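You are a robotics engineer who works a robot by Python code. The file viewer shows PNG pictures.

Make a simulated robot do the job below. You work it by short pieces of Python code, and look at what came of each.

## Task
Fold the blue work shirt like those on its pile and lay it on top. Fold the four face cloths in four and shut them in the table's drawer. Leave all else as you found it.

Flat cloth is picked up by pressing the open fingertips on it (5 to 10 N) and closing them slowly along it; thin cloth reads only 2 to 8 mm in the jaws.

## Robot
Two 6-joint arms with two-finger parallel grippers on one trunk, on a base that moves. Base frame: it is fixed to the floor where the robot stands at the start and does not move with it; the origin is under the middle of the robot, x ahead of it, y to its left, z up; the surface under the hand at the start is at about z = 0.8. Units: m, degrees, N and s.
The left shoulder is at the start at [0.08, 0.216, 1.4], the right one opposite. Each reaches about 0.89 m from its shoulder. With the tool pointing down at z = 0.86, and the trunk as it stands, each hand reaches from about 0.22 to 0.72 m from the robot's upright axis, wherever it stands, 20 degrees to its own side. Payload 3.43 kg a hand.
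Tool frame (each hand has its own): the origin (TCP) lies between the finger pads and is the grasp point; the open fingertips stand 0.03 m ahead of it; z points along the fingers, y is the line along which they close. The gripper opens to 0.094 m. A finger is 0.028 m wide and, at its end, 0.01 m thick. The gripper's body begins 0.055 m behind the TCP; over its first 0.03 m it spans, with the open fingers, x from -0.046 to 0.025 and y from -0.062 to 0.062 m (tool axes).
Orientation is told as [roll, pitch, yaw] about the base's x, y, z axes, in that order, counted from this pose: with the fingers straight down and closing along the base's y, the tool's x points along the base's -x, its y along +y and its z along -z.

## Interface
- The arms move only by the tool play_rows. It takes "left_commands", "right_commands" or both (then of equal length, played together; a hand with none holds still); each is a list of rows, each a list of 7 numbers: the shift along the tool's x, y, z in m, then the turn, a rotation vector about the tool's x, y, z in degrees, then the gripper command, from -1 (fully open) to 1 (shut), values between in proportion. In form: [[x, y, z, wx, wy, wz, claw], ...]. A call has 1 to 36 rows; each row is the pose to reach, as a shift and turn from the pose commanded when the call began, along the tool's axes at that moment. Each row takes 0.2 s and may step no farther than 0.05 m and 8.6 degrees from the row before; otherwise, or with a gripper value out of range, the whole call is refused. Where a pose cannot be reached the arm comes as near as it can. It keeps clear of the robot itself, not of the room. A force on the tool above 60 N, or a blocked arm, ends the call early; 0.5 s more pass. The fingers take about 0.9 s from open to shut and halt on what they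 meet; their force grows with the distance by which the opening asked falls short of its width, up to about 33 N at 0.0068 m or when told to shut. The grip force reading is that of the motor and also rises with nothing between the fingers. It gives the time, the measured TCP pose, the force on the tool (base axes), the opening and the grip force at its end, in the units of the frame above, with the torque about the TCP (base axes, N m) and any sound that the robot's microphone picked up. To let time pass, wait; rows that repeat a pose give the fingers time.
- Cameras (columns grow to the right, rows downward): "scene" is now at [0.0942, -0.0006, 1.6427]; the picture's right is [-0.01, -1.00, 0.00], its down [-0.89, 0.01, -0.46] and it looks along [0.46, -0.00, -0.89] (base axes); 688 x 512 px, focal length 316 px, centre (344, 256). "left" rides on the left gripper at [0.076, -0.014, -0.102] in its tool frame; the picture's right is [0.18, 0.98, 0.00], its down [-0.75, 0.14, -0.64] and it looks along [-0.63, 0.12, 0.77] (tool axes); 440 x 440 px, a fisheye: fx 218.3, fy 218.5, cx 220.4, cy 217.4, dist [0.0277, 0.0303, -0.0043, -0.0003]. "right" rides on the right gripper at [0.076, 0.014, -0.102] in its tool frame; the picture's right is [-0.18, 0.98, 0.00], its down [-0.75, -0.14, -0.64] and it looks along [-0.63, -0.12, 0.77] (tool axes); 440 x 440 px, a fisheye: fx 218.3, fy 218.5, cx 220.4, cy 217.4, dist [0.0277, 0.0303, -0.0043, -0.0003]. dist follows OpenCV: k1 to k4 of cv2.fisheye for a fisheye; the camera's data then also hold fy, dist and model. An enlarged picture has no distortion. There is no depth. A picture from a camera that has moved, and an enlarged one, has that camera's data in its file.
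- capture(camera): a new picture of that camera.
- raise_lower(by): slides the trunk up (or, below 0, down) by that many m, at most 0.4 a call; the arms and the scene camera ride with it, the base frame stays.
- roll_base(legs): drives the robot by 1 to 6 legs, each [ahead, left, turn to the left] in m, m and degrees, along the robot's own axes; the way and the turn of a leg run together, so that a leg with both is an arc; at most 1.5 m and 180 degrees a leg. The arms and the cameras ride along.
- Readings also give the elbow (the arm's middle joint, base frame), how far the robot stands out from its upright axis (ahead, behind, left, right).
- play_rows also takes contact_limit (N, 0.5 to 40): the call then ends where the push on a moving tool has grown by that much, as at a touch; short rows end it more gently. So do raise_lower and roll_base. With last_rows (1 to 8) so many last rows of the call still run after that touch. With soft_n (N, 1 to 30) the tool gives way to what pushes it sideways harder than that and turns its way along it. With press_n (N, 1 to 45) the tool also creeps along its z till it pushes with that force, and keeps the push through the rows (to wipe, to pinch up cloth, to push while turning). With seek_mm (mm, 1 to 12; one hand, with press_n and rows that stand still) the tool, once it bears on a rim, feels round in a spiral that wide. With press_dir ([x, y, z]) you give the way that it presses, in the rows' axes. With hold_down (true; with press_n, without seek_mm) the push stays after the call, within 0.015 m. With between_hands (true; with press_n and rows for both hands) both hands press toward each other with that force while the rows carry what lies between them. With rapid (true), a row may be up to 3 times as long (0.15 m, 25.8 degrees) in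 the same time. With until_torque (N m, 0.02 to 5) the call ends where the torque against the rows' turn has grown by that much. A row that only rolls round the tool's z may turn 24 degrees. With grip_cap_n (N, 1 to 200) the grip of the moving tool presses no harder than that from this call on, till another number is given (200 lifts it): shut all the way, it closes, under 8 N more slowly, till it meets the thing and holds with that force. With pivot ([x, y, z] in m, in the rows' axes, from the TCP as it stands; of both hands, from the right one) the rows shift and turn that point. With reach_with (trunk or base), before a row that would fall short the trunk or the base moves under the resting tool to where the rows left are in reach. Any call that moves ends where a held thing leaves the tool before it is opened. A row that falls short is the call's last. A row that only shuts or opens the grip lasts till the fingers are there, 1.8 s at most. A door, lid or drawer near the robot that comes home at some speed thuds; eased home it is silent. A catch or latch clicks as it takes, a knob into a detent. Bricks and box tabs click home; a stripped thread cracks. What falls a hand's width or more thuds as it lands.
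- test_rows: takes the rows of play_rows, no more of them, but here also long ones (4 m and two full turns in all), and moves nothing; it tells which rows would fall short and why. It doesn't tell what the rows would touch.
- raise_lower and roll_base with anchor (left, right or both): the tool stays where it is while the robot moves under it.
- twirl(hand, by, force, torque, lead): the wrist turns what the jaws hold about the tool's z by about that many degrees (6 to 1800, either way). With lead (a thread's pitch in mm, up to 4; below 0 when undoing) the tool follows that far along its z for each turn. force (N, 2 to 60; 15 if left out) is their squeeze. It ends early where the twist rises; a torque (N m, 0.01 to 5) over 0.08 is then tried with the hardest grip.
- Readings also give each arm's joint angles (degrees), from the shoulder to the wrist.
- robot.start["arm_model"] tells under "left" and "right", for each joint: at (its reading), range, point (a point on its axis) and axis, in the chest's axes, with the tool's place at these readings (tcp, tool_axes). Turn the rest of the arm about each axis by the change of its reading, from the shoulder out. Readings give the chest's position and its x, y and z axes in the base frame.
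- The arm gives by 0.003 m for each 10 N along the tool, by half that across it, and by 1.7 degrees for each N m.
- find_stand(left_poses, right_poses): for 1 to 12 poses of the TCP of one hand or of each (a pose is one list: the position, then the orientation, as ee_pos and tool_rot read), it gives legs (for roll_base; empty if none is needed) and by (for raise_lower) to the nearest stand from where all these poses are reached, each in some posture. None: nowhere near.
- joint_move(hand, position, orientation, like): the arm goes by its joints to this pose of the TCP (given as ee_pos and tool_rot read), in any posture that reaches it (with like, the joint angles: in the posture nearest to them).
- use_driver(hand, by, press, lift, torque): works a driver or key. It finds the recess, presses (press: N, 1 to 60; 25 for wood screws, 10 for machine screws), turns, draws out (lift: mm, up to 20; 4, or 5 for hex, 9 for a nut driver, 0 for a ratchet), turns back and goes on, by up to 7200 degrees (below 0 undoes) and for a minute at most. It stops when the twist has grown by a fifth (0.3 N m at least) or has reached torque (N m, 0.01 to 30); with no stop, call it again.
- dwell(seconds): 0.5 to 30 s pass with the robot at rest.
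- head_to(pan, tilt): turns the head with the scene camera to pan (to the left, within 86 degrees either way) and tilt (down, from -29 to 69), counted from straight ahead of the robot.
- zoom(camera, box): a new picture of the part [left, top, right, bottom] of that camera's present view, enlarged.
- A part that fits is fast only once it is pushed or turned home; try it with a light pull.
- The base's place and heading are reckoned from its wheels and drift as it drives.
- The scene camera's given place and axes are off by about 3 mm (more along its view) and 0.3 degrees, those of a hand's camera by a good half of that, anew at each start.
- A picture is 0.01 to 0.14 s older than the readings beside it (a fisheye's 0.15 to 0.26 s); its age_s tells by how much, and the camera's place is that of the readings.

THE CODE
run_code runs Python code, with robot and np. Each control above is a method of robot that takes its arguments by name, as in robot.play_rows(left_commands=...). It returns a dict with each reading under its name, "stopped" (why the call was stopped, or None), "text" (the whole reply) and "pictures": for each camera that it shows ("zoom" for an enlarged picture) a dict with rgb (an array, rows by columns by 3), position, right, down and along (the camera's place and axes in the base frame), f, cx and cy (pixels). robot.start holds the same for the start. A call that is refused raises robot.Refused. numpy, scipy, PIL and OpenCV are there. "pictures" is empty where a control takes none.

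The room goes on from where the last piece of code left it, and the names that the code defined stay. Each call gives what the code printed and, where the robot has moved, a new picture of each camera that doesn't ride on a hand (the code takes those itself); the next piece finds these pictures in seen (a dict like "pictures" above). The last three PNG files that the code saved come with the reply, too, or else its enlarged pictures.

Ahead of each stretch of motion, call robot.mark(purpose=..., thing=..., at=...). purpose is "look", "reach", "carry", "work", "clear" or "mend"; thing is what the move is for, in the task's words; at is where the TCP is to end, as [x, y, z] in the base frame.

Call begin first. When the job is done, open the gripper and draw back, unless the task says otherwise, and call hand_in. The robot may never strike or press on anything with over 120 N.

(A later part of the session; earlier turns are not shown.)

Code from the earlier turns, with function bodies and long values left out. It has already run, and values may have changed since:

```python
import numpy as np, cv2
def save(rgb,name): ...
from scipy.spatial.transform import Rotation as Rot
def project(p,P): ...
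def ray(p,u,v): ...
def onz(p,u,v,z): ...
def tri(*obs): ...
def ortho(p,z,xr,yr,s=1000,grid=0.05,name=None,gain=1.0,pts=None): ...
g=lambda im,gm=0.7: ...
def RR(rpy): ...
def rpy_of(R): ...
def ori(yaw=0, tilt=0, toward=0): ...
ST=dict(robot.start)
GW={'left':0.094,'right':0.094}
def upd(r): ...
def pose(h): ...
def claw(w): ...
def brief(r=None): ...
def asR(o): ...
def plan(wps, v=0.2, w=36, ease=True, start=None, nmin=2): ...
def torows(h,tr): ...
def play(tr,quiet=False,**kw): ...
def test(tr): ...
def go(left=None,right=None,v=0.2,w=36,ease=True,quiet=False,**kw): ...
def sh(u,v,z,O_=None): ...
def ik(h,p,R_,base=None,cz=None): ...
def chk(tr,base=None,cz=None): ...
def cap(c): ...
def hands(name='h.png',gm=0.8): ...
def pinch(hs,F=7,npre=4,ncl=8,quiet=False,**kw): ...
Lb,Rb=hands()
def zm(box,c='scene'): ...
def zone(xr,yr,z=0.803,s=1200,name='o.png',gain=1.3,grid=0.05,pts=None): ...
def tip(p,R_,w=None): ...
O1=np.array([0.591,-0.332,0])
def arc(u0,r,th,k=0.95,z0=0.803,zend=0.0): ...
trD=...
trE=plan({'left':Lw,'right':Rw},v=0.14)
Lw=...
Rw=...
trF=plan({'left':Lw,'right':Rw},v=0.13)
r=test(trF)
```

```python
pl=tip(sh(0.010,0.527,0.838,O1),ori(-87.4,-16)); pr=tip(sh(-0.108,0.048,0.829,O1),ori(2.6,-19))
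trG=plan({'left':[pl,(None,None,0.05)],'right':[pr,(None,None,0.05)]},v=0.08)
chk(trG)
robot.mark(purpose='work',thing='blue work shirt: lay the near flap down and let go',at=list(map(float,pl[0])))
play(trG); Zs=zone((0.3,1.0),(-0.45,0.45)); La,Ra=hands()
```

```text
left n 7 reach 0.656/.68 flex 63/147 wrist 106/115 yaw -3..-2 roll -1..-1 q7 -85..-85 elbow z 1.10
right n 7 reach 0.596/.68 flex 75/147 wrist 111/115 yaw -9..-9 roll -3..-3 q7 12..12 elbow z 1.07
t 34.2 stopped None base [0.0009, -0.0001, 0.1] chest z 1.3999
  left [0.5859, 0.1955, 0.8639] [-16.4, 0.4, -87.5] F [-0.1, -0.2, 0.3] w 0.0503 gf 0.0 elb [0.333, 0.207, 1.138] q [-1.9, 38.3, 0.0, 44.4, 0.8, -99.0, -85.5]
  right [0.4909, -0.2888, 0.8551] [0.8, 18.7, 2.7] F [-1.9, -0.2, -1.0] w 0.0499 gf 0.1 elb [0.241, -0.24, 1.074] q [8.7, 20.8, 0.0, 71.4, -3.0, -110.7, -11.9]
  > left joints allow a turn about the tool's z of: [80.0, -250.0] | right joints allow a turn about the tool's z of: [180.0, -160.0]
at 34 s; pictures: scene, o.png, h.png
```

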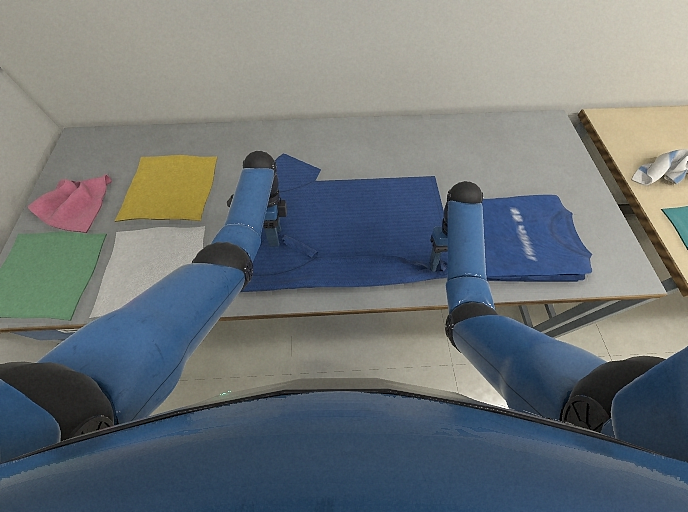

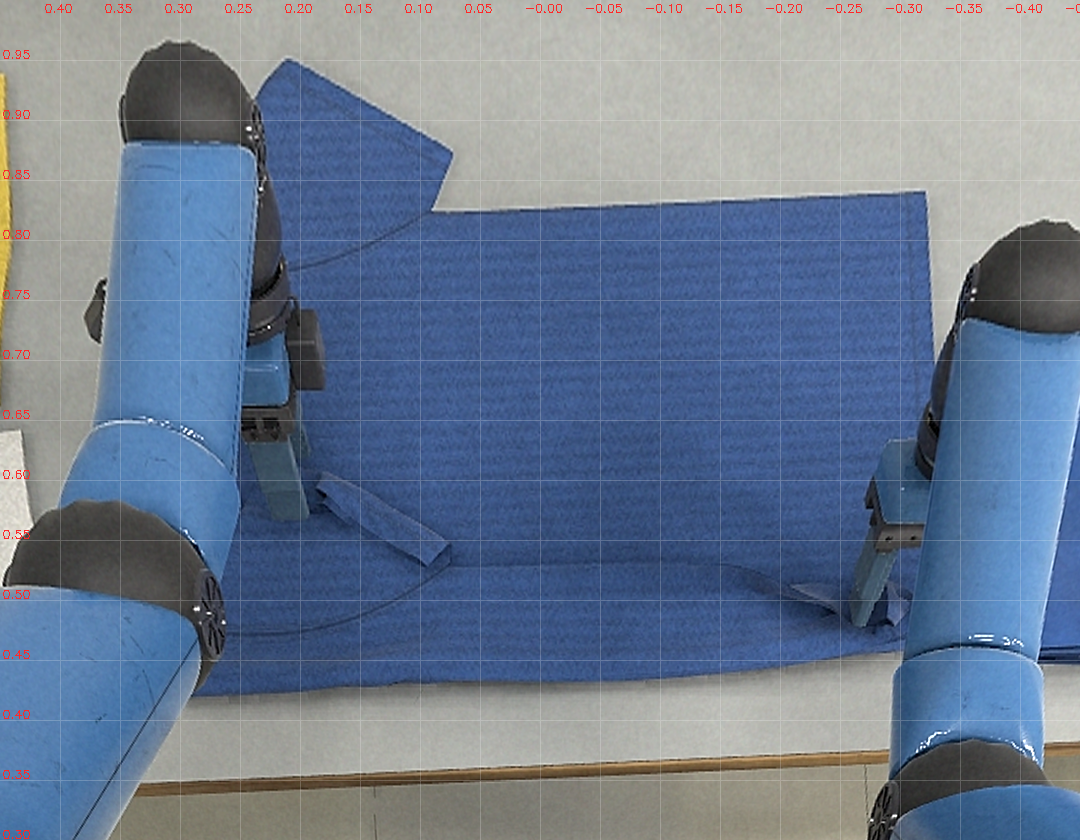

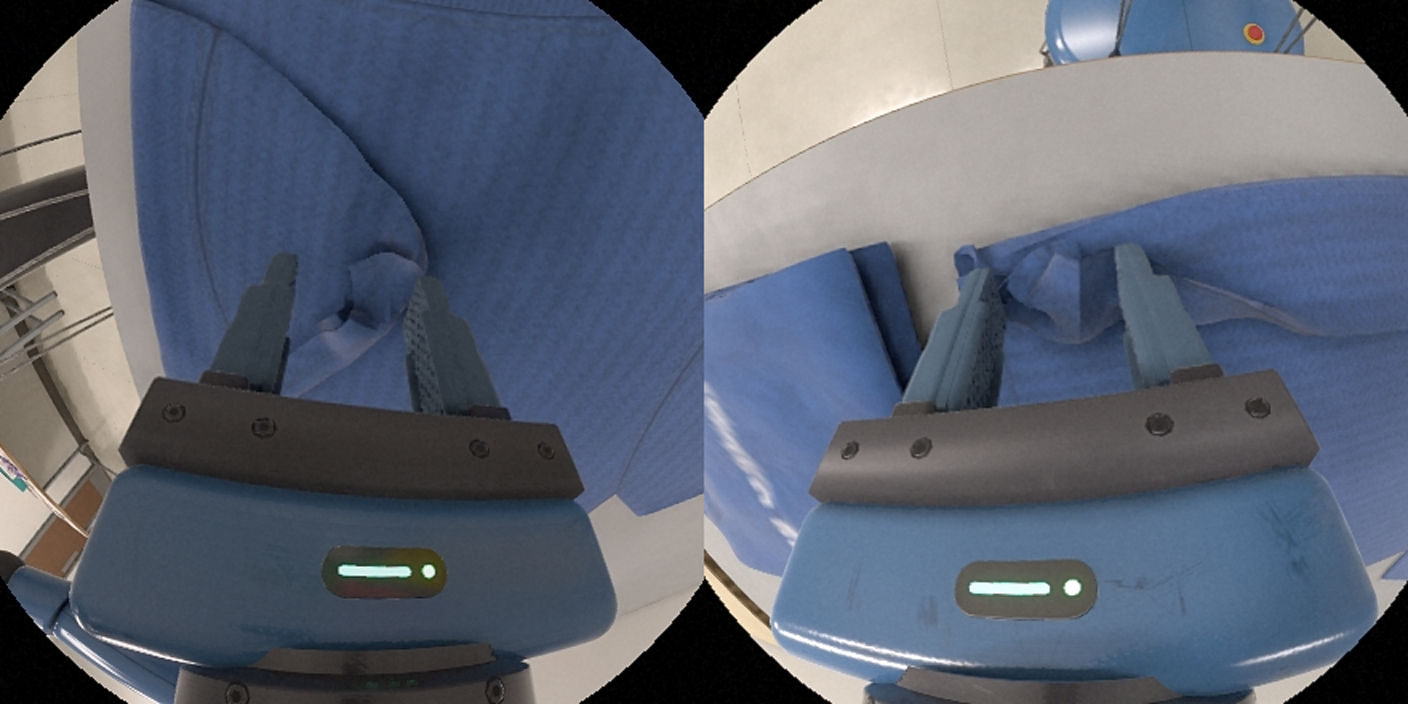

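```python
a=zm([130,100,310,280],'left'); b=zm([130,100,330,300],'right'); save(cv2.resize(g(np.hstack([a['rgb'],b['rgb']]),0.7),None,fx=1.5,fy=1.5),'h.png')
c=zm([380,235,470,300]); d=zm([245,215,335,282]); save(g(np.hstack([d['rgb'],c['rgb']]),0.7),'a.png')
# robot's stays seen from the left hand camera
print(tri((Lb,251/1.6,170/1.6),(La,0,0))[0] if 0 else '')
for z in(0.25,0.3,0.35): print(z,onz(Lb,251/1.6,170/1.6,z),onz(Lb,208/1.6,286/1.6,z),onz(Ra,(1114-704)/1.6,51/1.6,z))
print(tri((Lb,208/1.6,286/1.6),(Ra,(1114-704)/1.6,51/1.6)))
print(tri((Lb,182/1.6,142/1.6),(Ra,(1255-704)/1.6,33/1.6)))
```

```text
0.25 [0.22237428 0.09963252 0.25      ] [ 0.14039116 -0.18383119  0.25      ] [ 0.11282951 -0.15029903  0.25      ]
0.3 [0.23398878 0.11179783 0.3       ] [ 0.15799332 -0.150963    0.3       ] [ 0.1361631  -0.15908614  0.3       ]
0.35 [0.24560328 0.12396315 0.35      ] [ 0.17559549 -0.11809482  0.35      ] [ 0.1594967  -0.16787325  0.35      ]
(array([ 0.14559267, -0.15778043,  0.29578584]), [array([-2.9,  0.5]), array([0.7, 3.3])])
(array([0.08734355, 0.14536099, 0.2835314 ]), [array([-1.1,  0.1]), array([0., 1.])])
at 34 s; pictures: h.png, a.png
```

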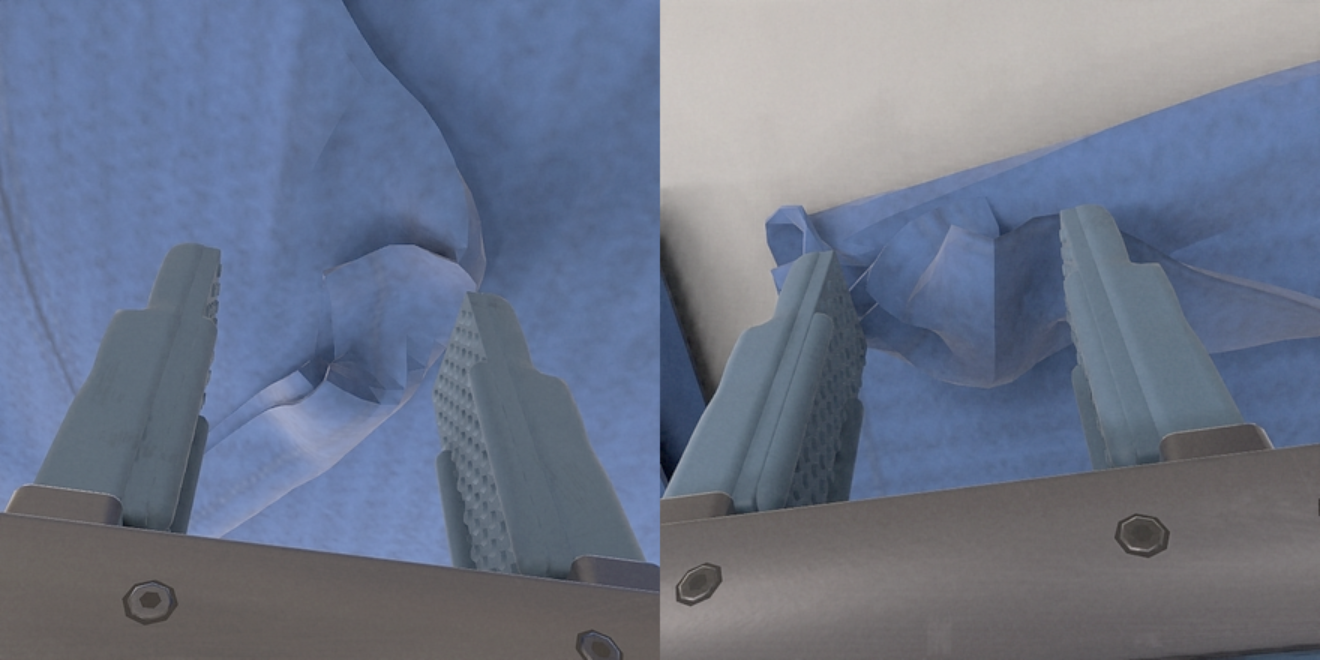

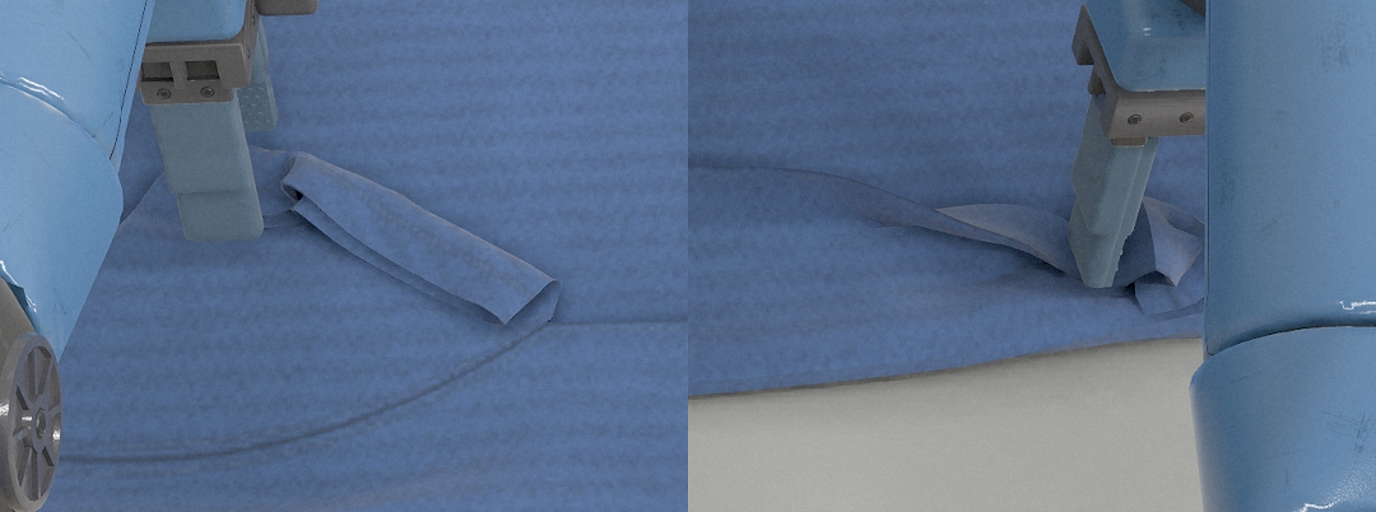

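```python
oL=ori(-87.4,0); 
Lw=[tip(sh(0.006,0.520,0.812,O1),ori(-87.4,2),0.045),tip(sh(0.045,0.503,0.8095,O1),ori(-87.4,5)),tip(sh(0.105,0.480,0.8095,O1),ori(-87.4,9)),tip(sh(0.135,0.485,0.87,O1),ori(-80,20))]
Rw=[tip(sh(-0.112,0.044,0.815,O1),ori(2.6,-8),0.036),tip(sh(-0.078,0.040,0.810,O1),ori(2.6,-3)),tip(sh(-0.020,0.036,0.8095,O1),ori(2.6,0)),tip(sh(0.03,0.04,0.87,O1),ori(12,6))]
trH=plan({'left':Lw,'right':Rw},v=[0.07,0.07,0.08,0.14])
chk(trH); r=test(trH)
if 'every row' in r['text']:
    robot.mark(purpose='work',thing='blue work shirt: smooth the cuff and hem corner',at=list(map(float,trH['left'][-1][0])))
    play(trH); Zs=zone((0.3,1.0),(-0.45,0.45)); La,Ra=hands()
```

```text
left n 15 reach 0.667/.68 flex 69/147 wrist 99/115 yaw -7..-2 roll -1..2 q7 -85..-74 elbow z 1.08
right n 15 reach 0.613/.68 flex 83/147 wrist 110/115 yaw -11..-8 roll -3..1 q7 12..20 elbow z 1.05
every row is in reach
t 37.8 stopped None base [0.0009, -0.0001, 0.1] chest z 1.3999
  left [0.694, 0.1581, 0.8965] [19.9, -3.2, -80.9] F [-0.3, -0.5, -0.8] w 0.0445 gf 0.1 elb [0.306, 0.192, 1.115] q [-6.1, 32.7, 0.0, 59.4, -2.3, -72.0, -73.9]
  right [0.6163, -0.2906, 0.8971] [-1.3, -5.8, 11.9] F [0.0, 0.7, -0.3] w 0.0347 gf 0.0 elb [0.278, -0.244, 1.096] q [8.3, 27.5, 0.0, 70.3, 0.8, -91.8, -20.0]
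  > left joints allow a turn about the tool's z of: [90.0, -240.0] | right joints allow a turn about the tool's z of: [190.0, -150.0]
at 38 s; pictures: scene, o.png, h.png
```

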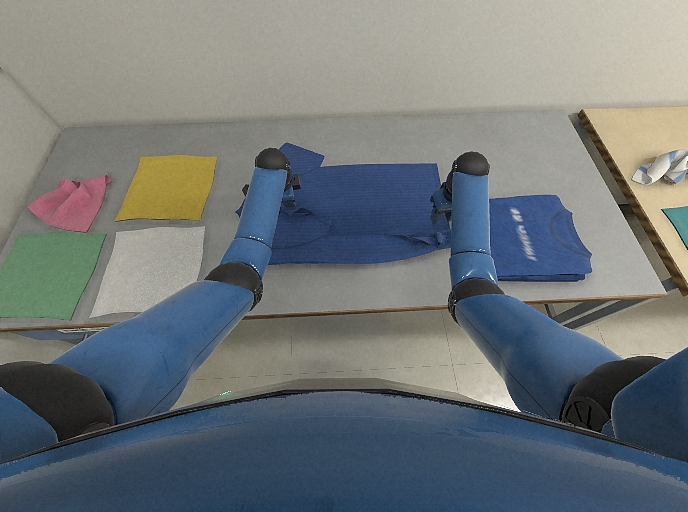

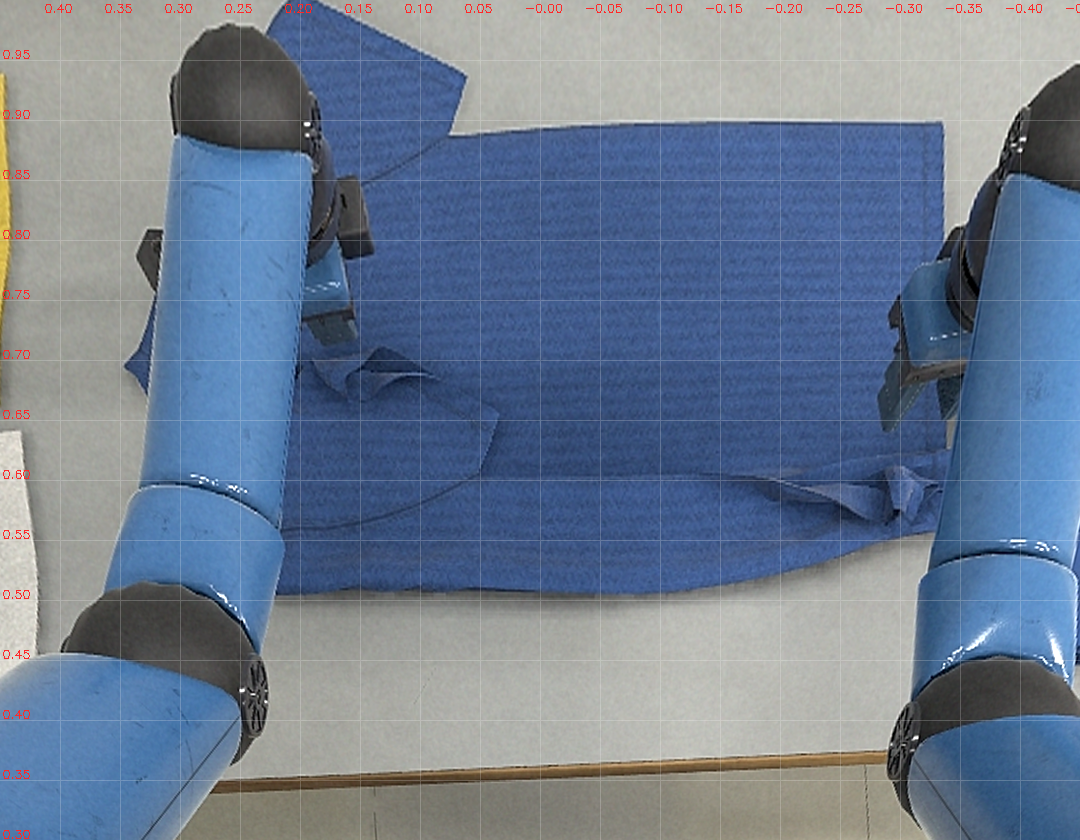

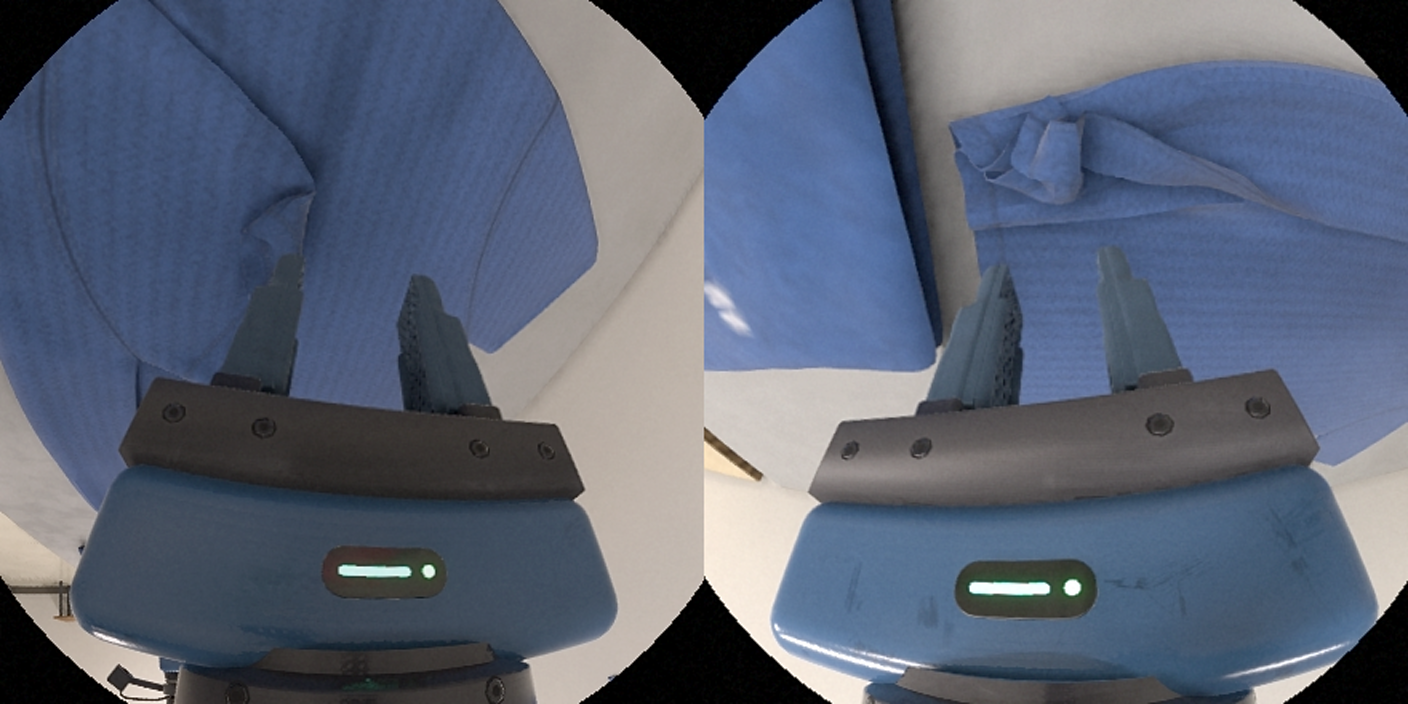

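```python
b=zm([140,30,320,190],'right'); c=zm([385,205,470,268])
a=ortho(b,0.808,(0.5,0.68),(-0.38,-0.16),s=3200,gain=1.5,grid=0.02)
save(np.hstack([cv2.resize(g(b['rgb'],0.7),(576,576)),a[:576]]),'h.png'); save(g(c['rgb'],0.7),'a.png')
```

```text
at 38 s; pictures: h.png, a.png
```

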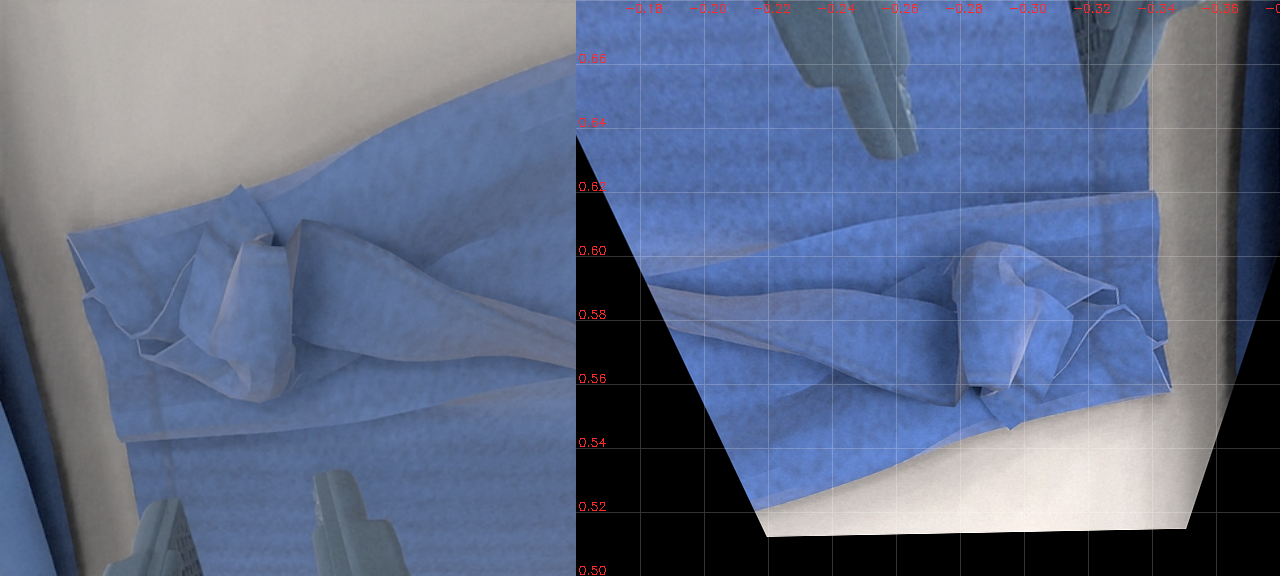

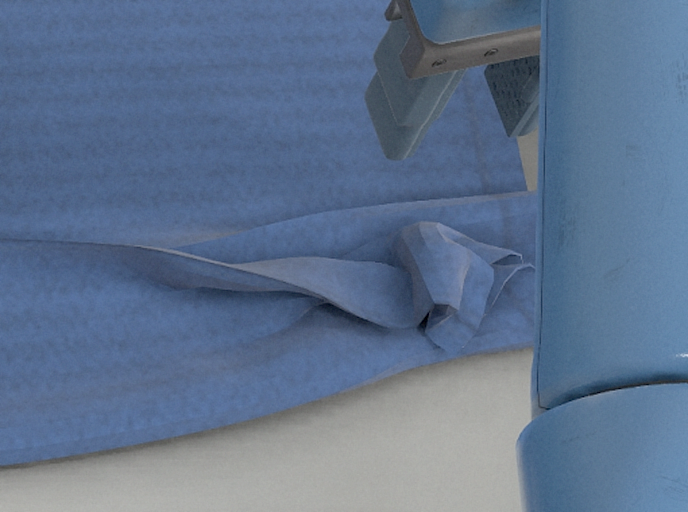

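```python
def tip(p,R_,w=None): return (np.array(p,float)-0.03*R_[:,2],R_,w)
Lw=[tip([0.60,0.18,0.87],ori(-85,6),0.035),tip([0.548,0.195,0.84],ori(-87.4,0)),tip([0.543,0.195,0.812],ori(-87.4,0))]
Rw=[tip([0.585,-0.297,0.865],ori(6,2),0.032),tip([0.570,-0.302,0.845],ori(2.6,0)),tip([0.568,-0.303,0.818],ori(2.6,0))]
tr=plan({'left':Lw,'right':Rw},v=[0.16,0.14,0.07]); chk(tr)
robot.mark(purpose='mend',thing='blue work shirt: slide it back and pull out the pleat',at=[0.433,0.21,0.835])
play(tr,quiet=True)
pl,Rl=pose('left'); pr,Rr=pose('right')
tr=plan({'left':[(pl+[-0.108,0.012,0],None,None)],'right':[(pr+[-0.142,0.004,0],None,None)]},v=0.08)
for h,(p_,R_) in (('left',(pl,Rl)),('right',(pr,Rr))): tr[h]=[(p_,R_,GW[h])]*4+tr[h]
chk(tr)
play(tr,press_n=4)
Zs=zone((0.3,1.0),(-0.45,0.45)); La,Ra=hands()
```

```text
left n 10 reach 0.624/.68 flex 80/147 wrist 99/115 yaw -6..-3 roll 0..2 q7 -85..-75 elbow z 1.07
right n 10 reach 0.604/.68 flex 75/147 wrist 98/115 yaw -10..-8 roll 0..1 q7 13..20 elbow z 1.08
left n 15 reach 0.583/.68 flex 99/147 wrist 98/115 yaw -3..-2 roll -0..-0 q7 -86..-85 elbow z 1.04
right n 15 reach 0.604/.68 flex 100/147 wrist 100/115 yaw -14..-10 roll 0..0 q7 13..16 elbow z 1.04
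t 43.9 stopped None base [0.0009, -0.0001, 0.1] chest z 1.3999
  left [0.4351, 0.2058, 0.8346] [0.1, -0.1, -87.3] F [1.3, -0.7, 4.8] w 0.0351 gf 0.1 elb [0.115, 0.215, 1.037] q [-1.5, -0.3, 0.0, 97.4, 0.1, -96.9, -85.8]
  right [0.4249, -0.2993, 0.8314] [0.0, -0.1, 2.8] F [0.7, 0.3, 0.2] w 0.032 gf 0.2 elb [0.114, -0.224, 1.037] q [13.6, -0.3, 0.0, 96.9, 0.0, -96.4, -16.4]
  > left joints allow a turn about the tool's z of: [80.0, -250.0] | right joints allow a turn about the tool's z of: [180.0, -150.0]
at 44 s; pictures: scene, o.png, h.png
```

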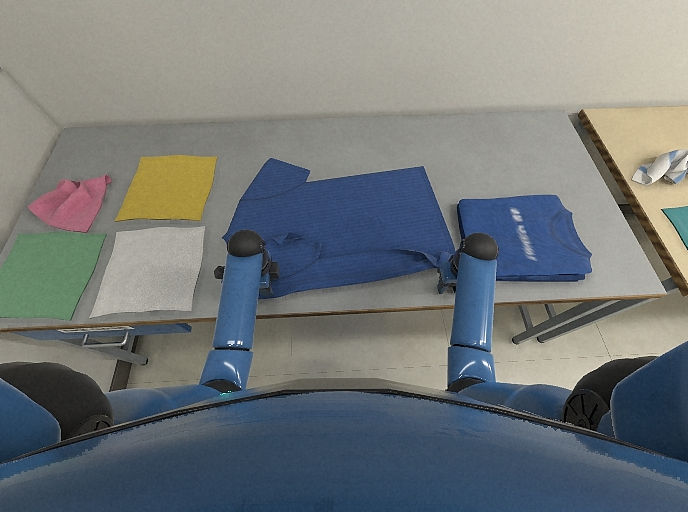

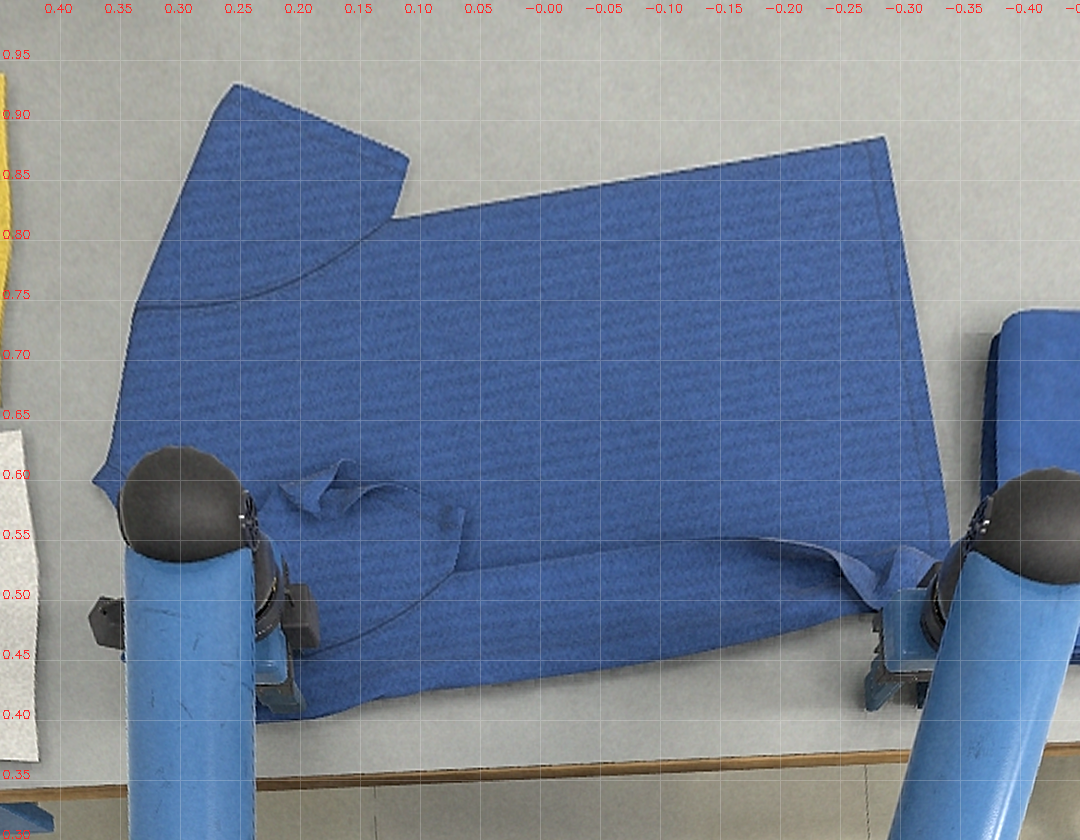

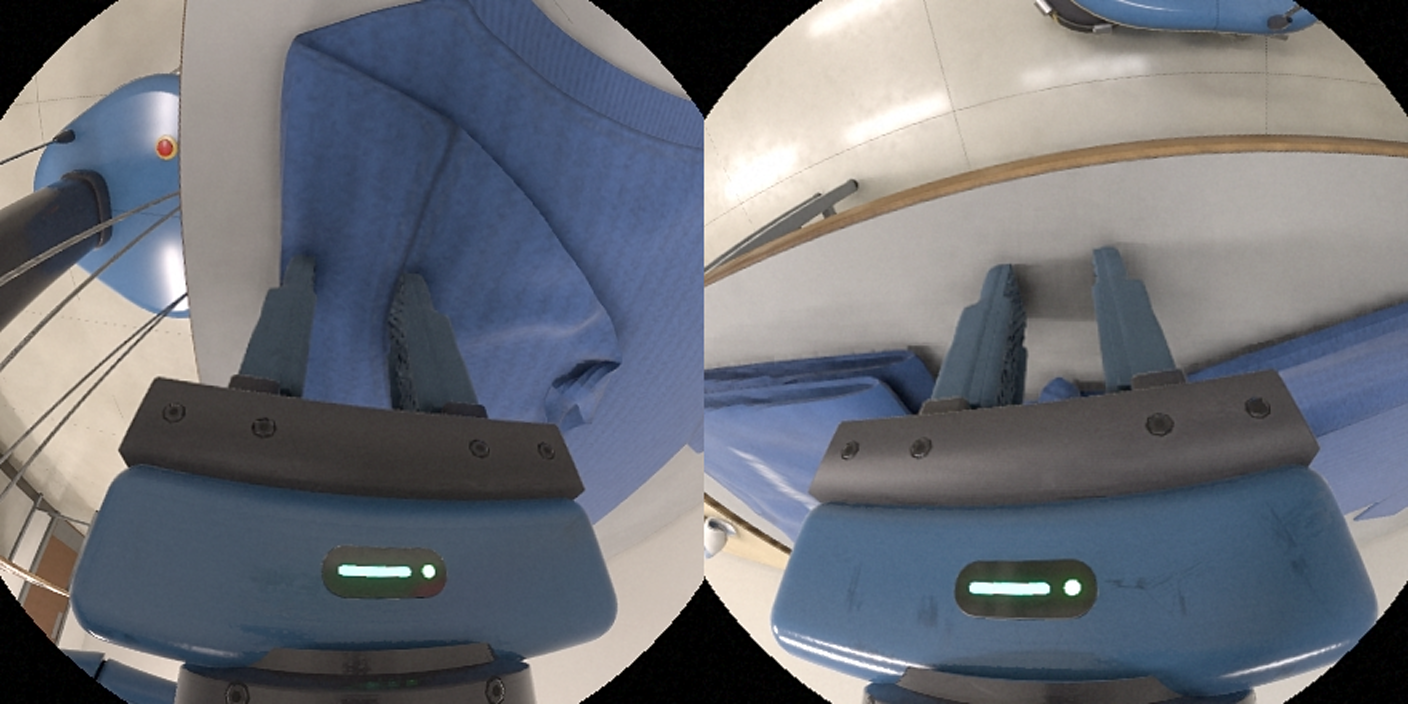

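```python
O2=np.array([0.6405,-0.328,0]); U=np.array([0.986,0.166,0]); V=np.array([-0.166,0.986,0]); A2=9.55
def Rz(a): return Rot.from_euler('z',a,degrees=True).as_matrix()
def before(wp,newbase,dz=0.0):
    # the pose now that becomes wp once the base stands at newbase and the trunk has moved by dz
    b=ST['robot x, y, heading']; p,R_,w=wp; M=Rz(b[2]-newbase[2])
    return (np.array([b[0],b[1],0])+M@(np.array(p)-[newbase[0],newbase[1],0])-[0,0,dz],M@R_,w)
def leg(newbase):
    b=ST['robot x, y, heading']; d=np.array([newbase[0]-b[0],newbase[1]-b[1],0]); da=newbase[2]-b[2]
    d=Rz(-b[2]-da/2)@d; k=1 if abs(da)<1e-3 else np.radians(da/2)/np.sin(np.radians(da/2))
    return [float(d[0]*k),float(d[1]*k),float(da)]
def drive(newbase,quiet=False,**kw):
    r=upd(robot.roll_base(legs=[leg(newbase)],**kw))
    if not quiet or r['stopped']: brief(r)
    return r
def lift(dz,quiet=False,**kw):
    r=upd(robot.raise_lower(by=float(dz),**kw))
    if not quiet or r['stopped']: brief(r)
    return r
gL=tip(sh(0.351,0.522,0.806,O2),ori(A2-90),0.034); gR=tip(sh(0.224,0.023,0.806,O2),ori(A2+90),0.034)
NB=[0.175,0.0,-3.0]; DZ=-0.15
chk({'left':[gL],'right':[gR]},NB,1.4+DZ)
up=lambda wp,d:(wp[0]+np.array(d),wp[1],wp[2])
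eL=before(up(gL,[-0.012,0,0.03]),NB,DZ); eR=before(up(gR,[-0.012,0,0.03]),NB,DZ)
pl,Rl=pose('left'); pr,Rr=pose('right')
tr=plan({'left':[(pl+[0.003,0,0.035],None,None),([0.58,0.23,0.93],ori(-82,4),None),eL],'right':[(pr+[0,0,0.04],ori(12),None),([0.57,-0.28,0.93],ori(60,4),None),eR]},v=[0.1,0.2,0.2],w=41)
chk(tr); r=test(tr)
```

```text
left n 1 reach 0.669/.68 flex 37/147 wrist 91/115 yaw 6..6 roll 0..0 q7 -84..-84 elbow z 1.07
right n 1 reach 0.651/.68 flex 48/147 wrist 97/115 yaw -2..-2 roll 0..0 q7 104..104 elbow z 1.04
left n 17 reach 0.648/.68 flex 103/147 wrist 105/115 yaw -2..6 roll -0..0 q7 -86..-83 elbow z 1.04
right n 17 reach 0.630/.68 flex 105/147 wrist 106/115 yaw -14..-2 roll -0..1 q7 17..104 elbow z 1.04
every row is in reach
at 44 s; pictures: scene
```

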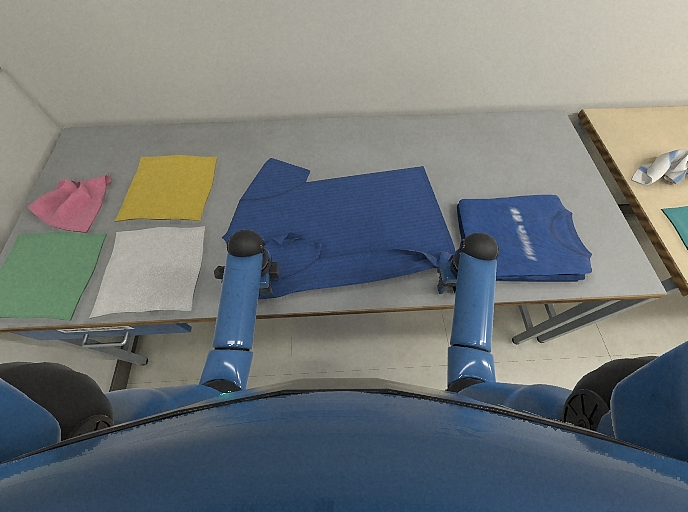

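```python
robot.mark(purpose='reach',thing='blue work shirt: far sleeve and far hem corner',at=list(map(float,gL[0])))
play(tr,quiet=True)
drive(NB)
Zs=zone((0.35,1.0),(-0.45,0.45)); La,Ra=hands()
```

```text
t 50.3 stopped None base [0.1707, 0.0004, -3.0] chest z 1.3999
  left [0.8879, 0.2471, 1.0134] [-0.1, 0.1, -80.3] F [-0.7, 0.0, 1.2] w 0.0355 gf 0.0 elb [0.568, 0.229, 1.199] q [6.3, 50.7, 0.0, 49.6, 0.0, -100.3, -83.7]
  right [0.8493, -0.2673, 1.0146] [0.3, 0.0, 99.6] F [-0.1, 2.3, -0.6] w 0.0347 gf 0.1 elb [0.533, -0.242, 1.18] q [1.5, 47.0, 0.0, 57.0, -0.1, -104.2, -104.0]
at 50 s; pictures: scene, o.png, h.png
```

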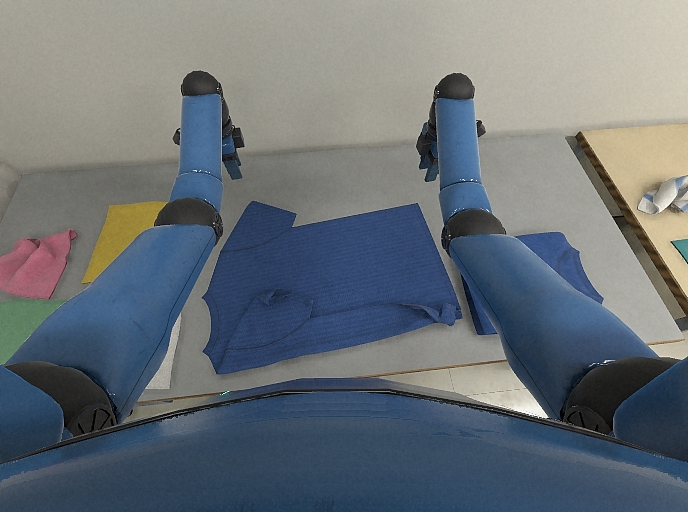

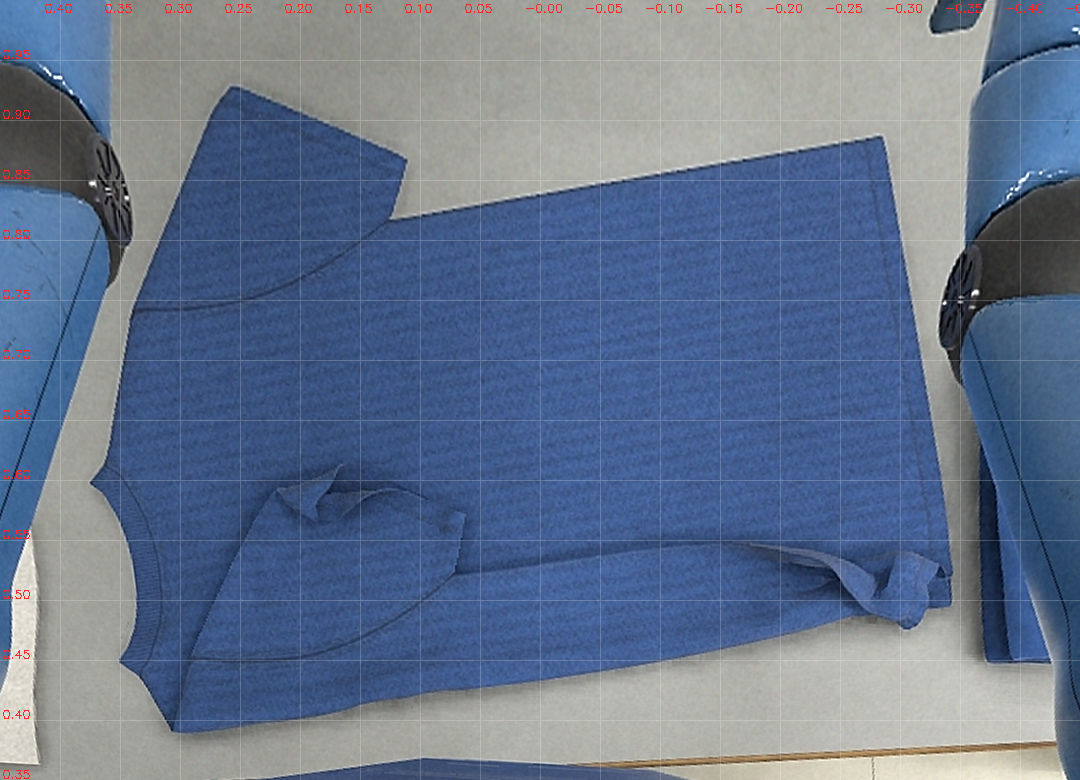

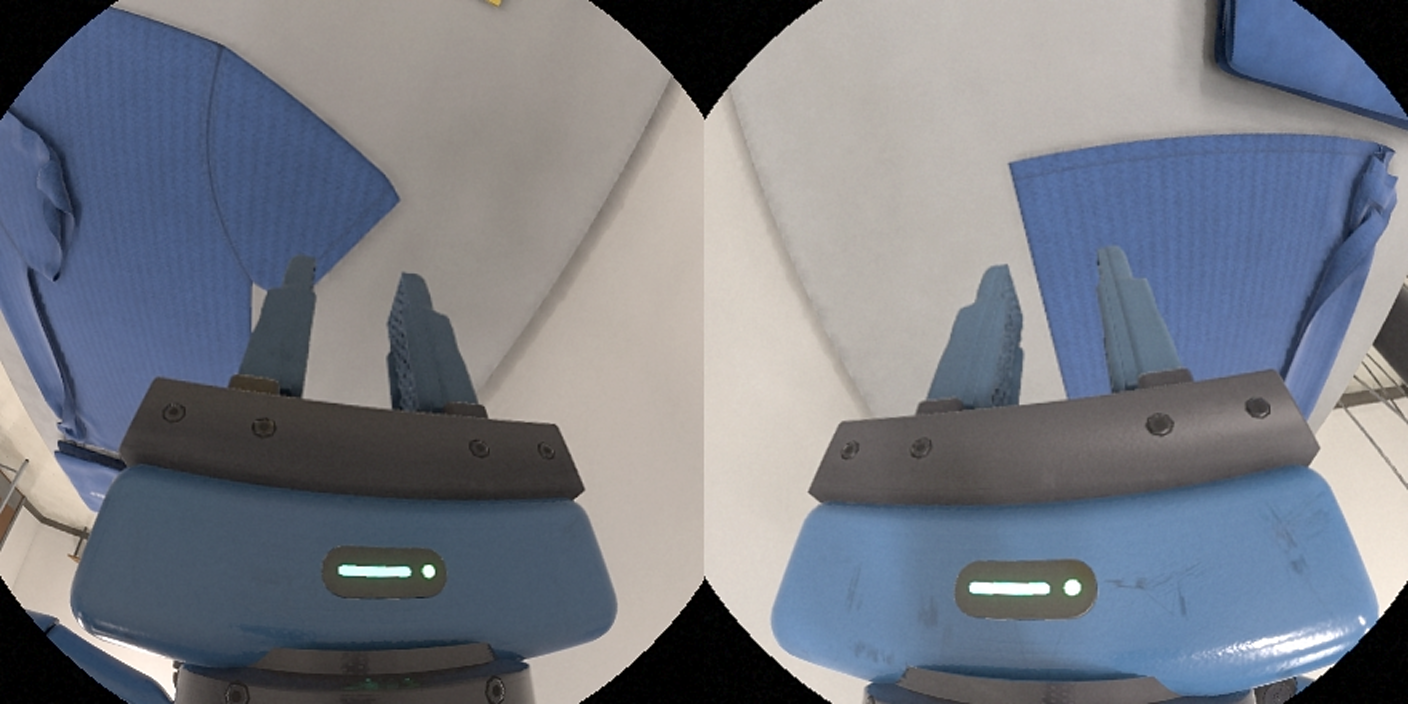

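```python
brief()
La,Ra=cap('left'),cap('right')
ts=onz(La,399/1.6,201/1.6,0.803); th_=onz(Ra,(1009-704)/1.6,163/1.6,0.803)
print('sleeve tip',ts,(ts-O2)@U,(ts-O2)@V); print('hem corner',th_,(th_-O2)@U,(th_-O2)@V)
print(gL[0],gR[0])
```

```text
t 50.3 stopped None base [0.1707, 0.0004, -3.0] chest z 1.3999
  left [0.8879, 0.2471, 1.0134] [-0.1, 0.1, -80.3] F [-0.7, 0.0, 1.2] w 0.0355 gf 0.0 elb [0.568, 0.229, 1.199] q [6.3, 50.7, 0.0, 49.6, 0.0, -100.3, -83.7]
  right [0.8493, -0.2673, 1.0146] [0.3, 0.0, 99.6] F [-0.1, 2.3, -0.6] w 0.0347 gf 0.1 elb [0.533, -0.242, 1.18] q [1.5, 47.0, 0.0, 57.0, -0.1, -104.2, -104.0]
sleeve tip [0.93086255 0.25101663 0.803     ] 0.3824142297524469 0.5227102122292848
hem corner [ 0.88956757 -0.29178053  0.803     ] 0.2515930525693201 -0.0056328230239612136
[0.899934 0.244958 0.836   ] [ 0.857546 -0.268138  0.836   ]
at 50 s; pictures: none, as the robot has not moved
```

```python
gL=tip(sh(0.351,0.519,0.806,O2),ori(A2-90),0.034); gR=tip(sh(0.227,0.016,0.806,O2),ori(A2+90),0.034)
robot.mark(purpose='reach',thing='blue work shirt: far sleeve and far hem corner',at=list(map(float,gL[0])))
lift(-0.15,quiet=True)
tr=plan({'left':[gL],'right':[gR]},v=0.07); chk(tr); play(tr)
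La,Ra=hands()
```

```text
left n 5 reach 0.673/.68 flex 47/147 wrist 99/115 yaw 6..6 roll 0..0 q7 -84..-83 elbow z 1.06
right n 5 reach 0.659/.68 flex 54/147 wrist 103/115 yaw -2..-2 roll -0..0 q7 104..105 elbow z 1.04
t 54.0 stopped None base [0.1702, 0.0005, -3.0] chest z 1.2493
  left [0.9002, 0.2414, 0.835] [0.0, 0.0, -80.3] F [-0.1, -0.3, 0.9] w 0.0355 gf 0.0 elb [0.582, 0.226, 1.072] q [5.6, 55.0, 0.0, 35.9, 0.0, -91.0, -83.1]
  right [0.8618, -0.2747, 0.8358] [0.2, 0.0, 99.6] F [-0.4, 0.1, 0.9] w 0.0347 gf 0.0 elb [0.544, -0.246, 1.046] q [2.1, 50.3, 0.0, 45.4, -0.1, -95.9, -104.6]
  > left joints allow a turn about the tool's z of: [80.0, -250.0] | right joints allow a turn about the tool's z of: [270.0, -60.0]
at 54 s; pictures: scene, h.png
```

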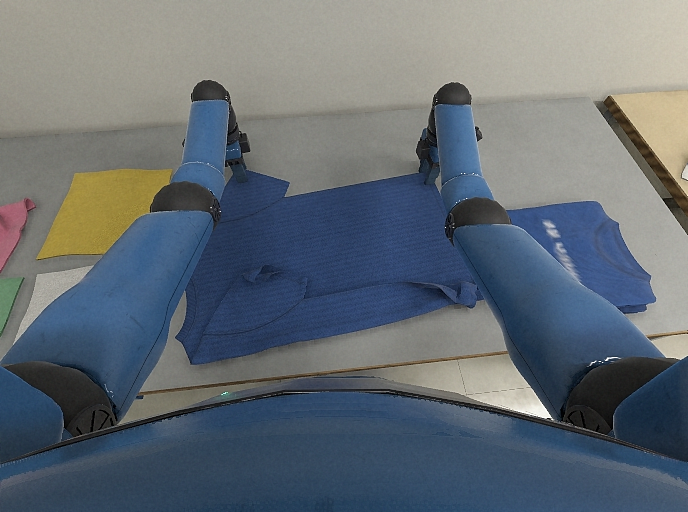

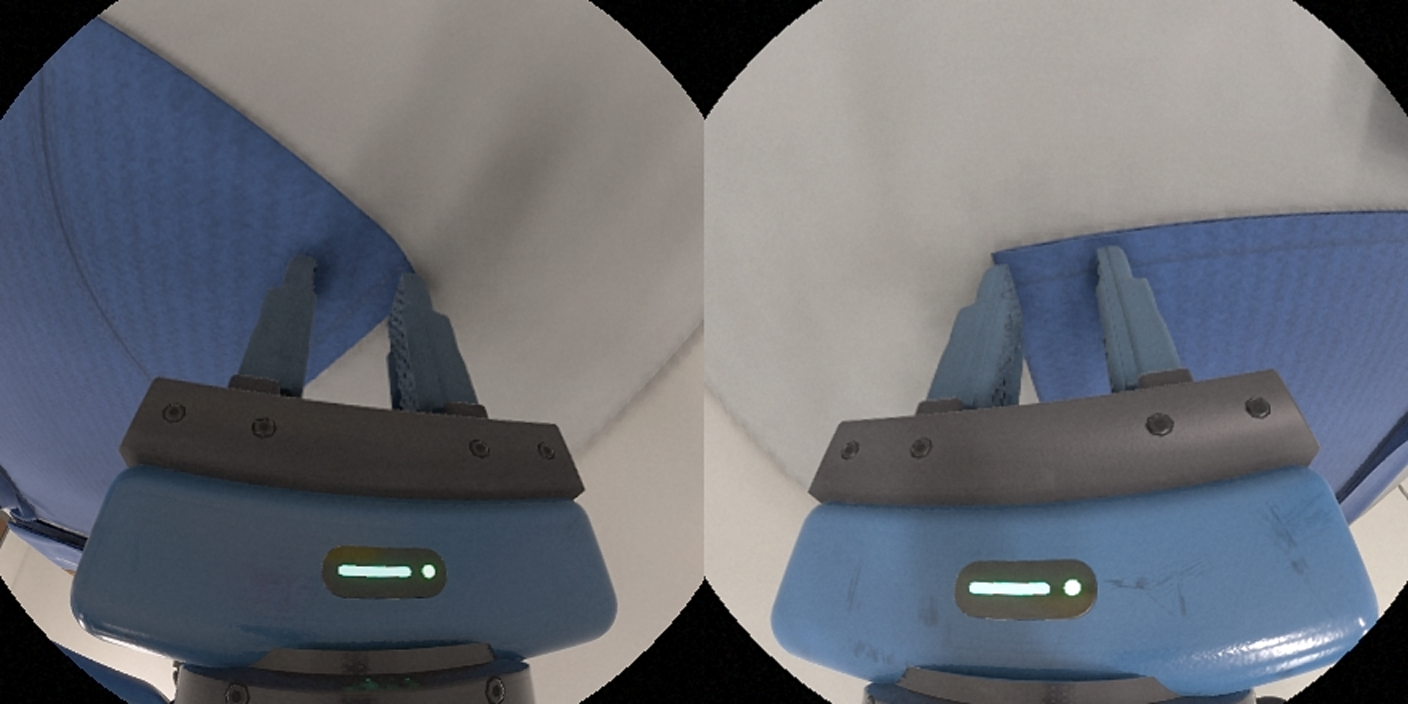

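```python
def pinch(hs,F=7,npre=3,ncl=6,shift=None,quiet=False,**kw):
    cmds={}
    for h in hs:
        w0=GW[h]; p0,R0_=pose(h); d=R0_.T@np.array(shift[h],float) if shift and h in shift else np.zeros(3); d[2]=0
        fr=[0]*npre+list(np.linspace(0,1,ncl+1)[1:])+[1]
        cmds[h+'_commands']=[[*map(float,d*f),0,0,0,claw(w0*(1-f))] for f in fr]; GW[h]=0.0
    r=upd(robot.play_rows(**cmds,press_n=F,**kw))
    if not quiet: brief(r)
    return r
def hz(name='h.png',box=(140,100,320,280)):
    a=zm(box,'left'); b=zm((440-box[2]+10,box[1],440-box[0]+10,box[3]),'right'); save(cv2.resize(g(np.hstack([a['rgb'],b['rgb']]),0.7),None,fx=1.4,fy=1.4),name); return a,b
robot.mark(purpose='work',thing='blue work shirt: pinch far sleeve and hem',at=[0.887,0.24,0.832])
pinch(['left','right'],shift={'left':-0.013*U,'right':-0.013*U})
hz(); Zs=zone((0.35,1.0),(-0.45,0.45))
```

```text
t 56.4 stopped None base [0.1702, 0.0005, -3.0] chest z 1.2494
  left [0.8887, 0.2399, 0.8323] [0.2, 0.0, -80.3] F [0.1, -0.2, 8.6] w 0.0051 gf 5.7 elb [0.57, 0.225, 1.051] q [5.5, 51.2, 0.0, 42.9, -0.1, -93.9, -83.0]
  right [0.8494, -0.2766, 0.8325] [-0.4, 0.2, 99.7] F [2.4, -0.1, 6.9] w 0.0062 gf 9.5 elb [0.531, -0.247, 1.028] q [2.4, 46.7, 0.0, 51.6, -0.1, -97.9, -105.0]
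  > left joints allow a turn about the tool's z of: [90.0, -250.0] | right joints allow a turn about the tool's z of: [270.0, -60.0]
at 57 s; pictures: scene, h.png, o.png
```

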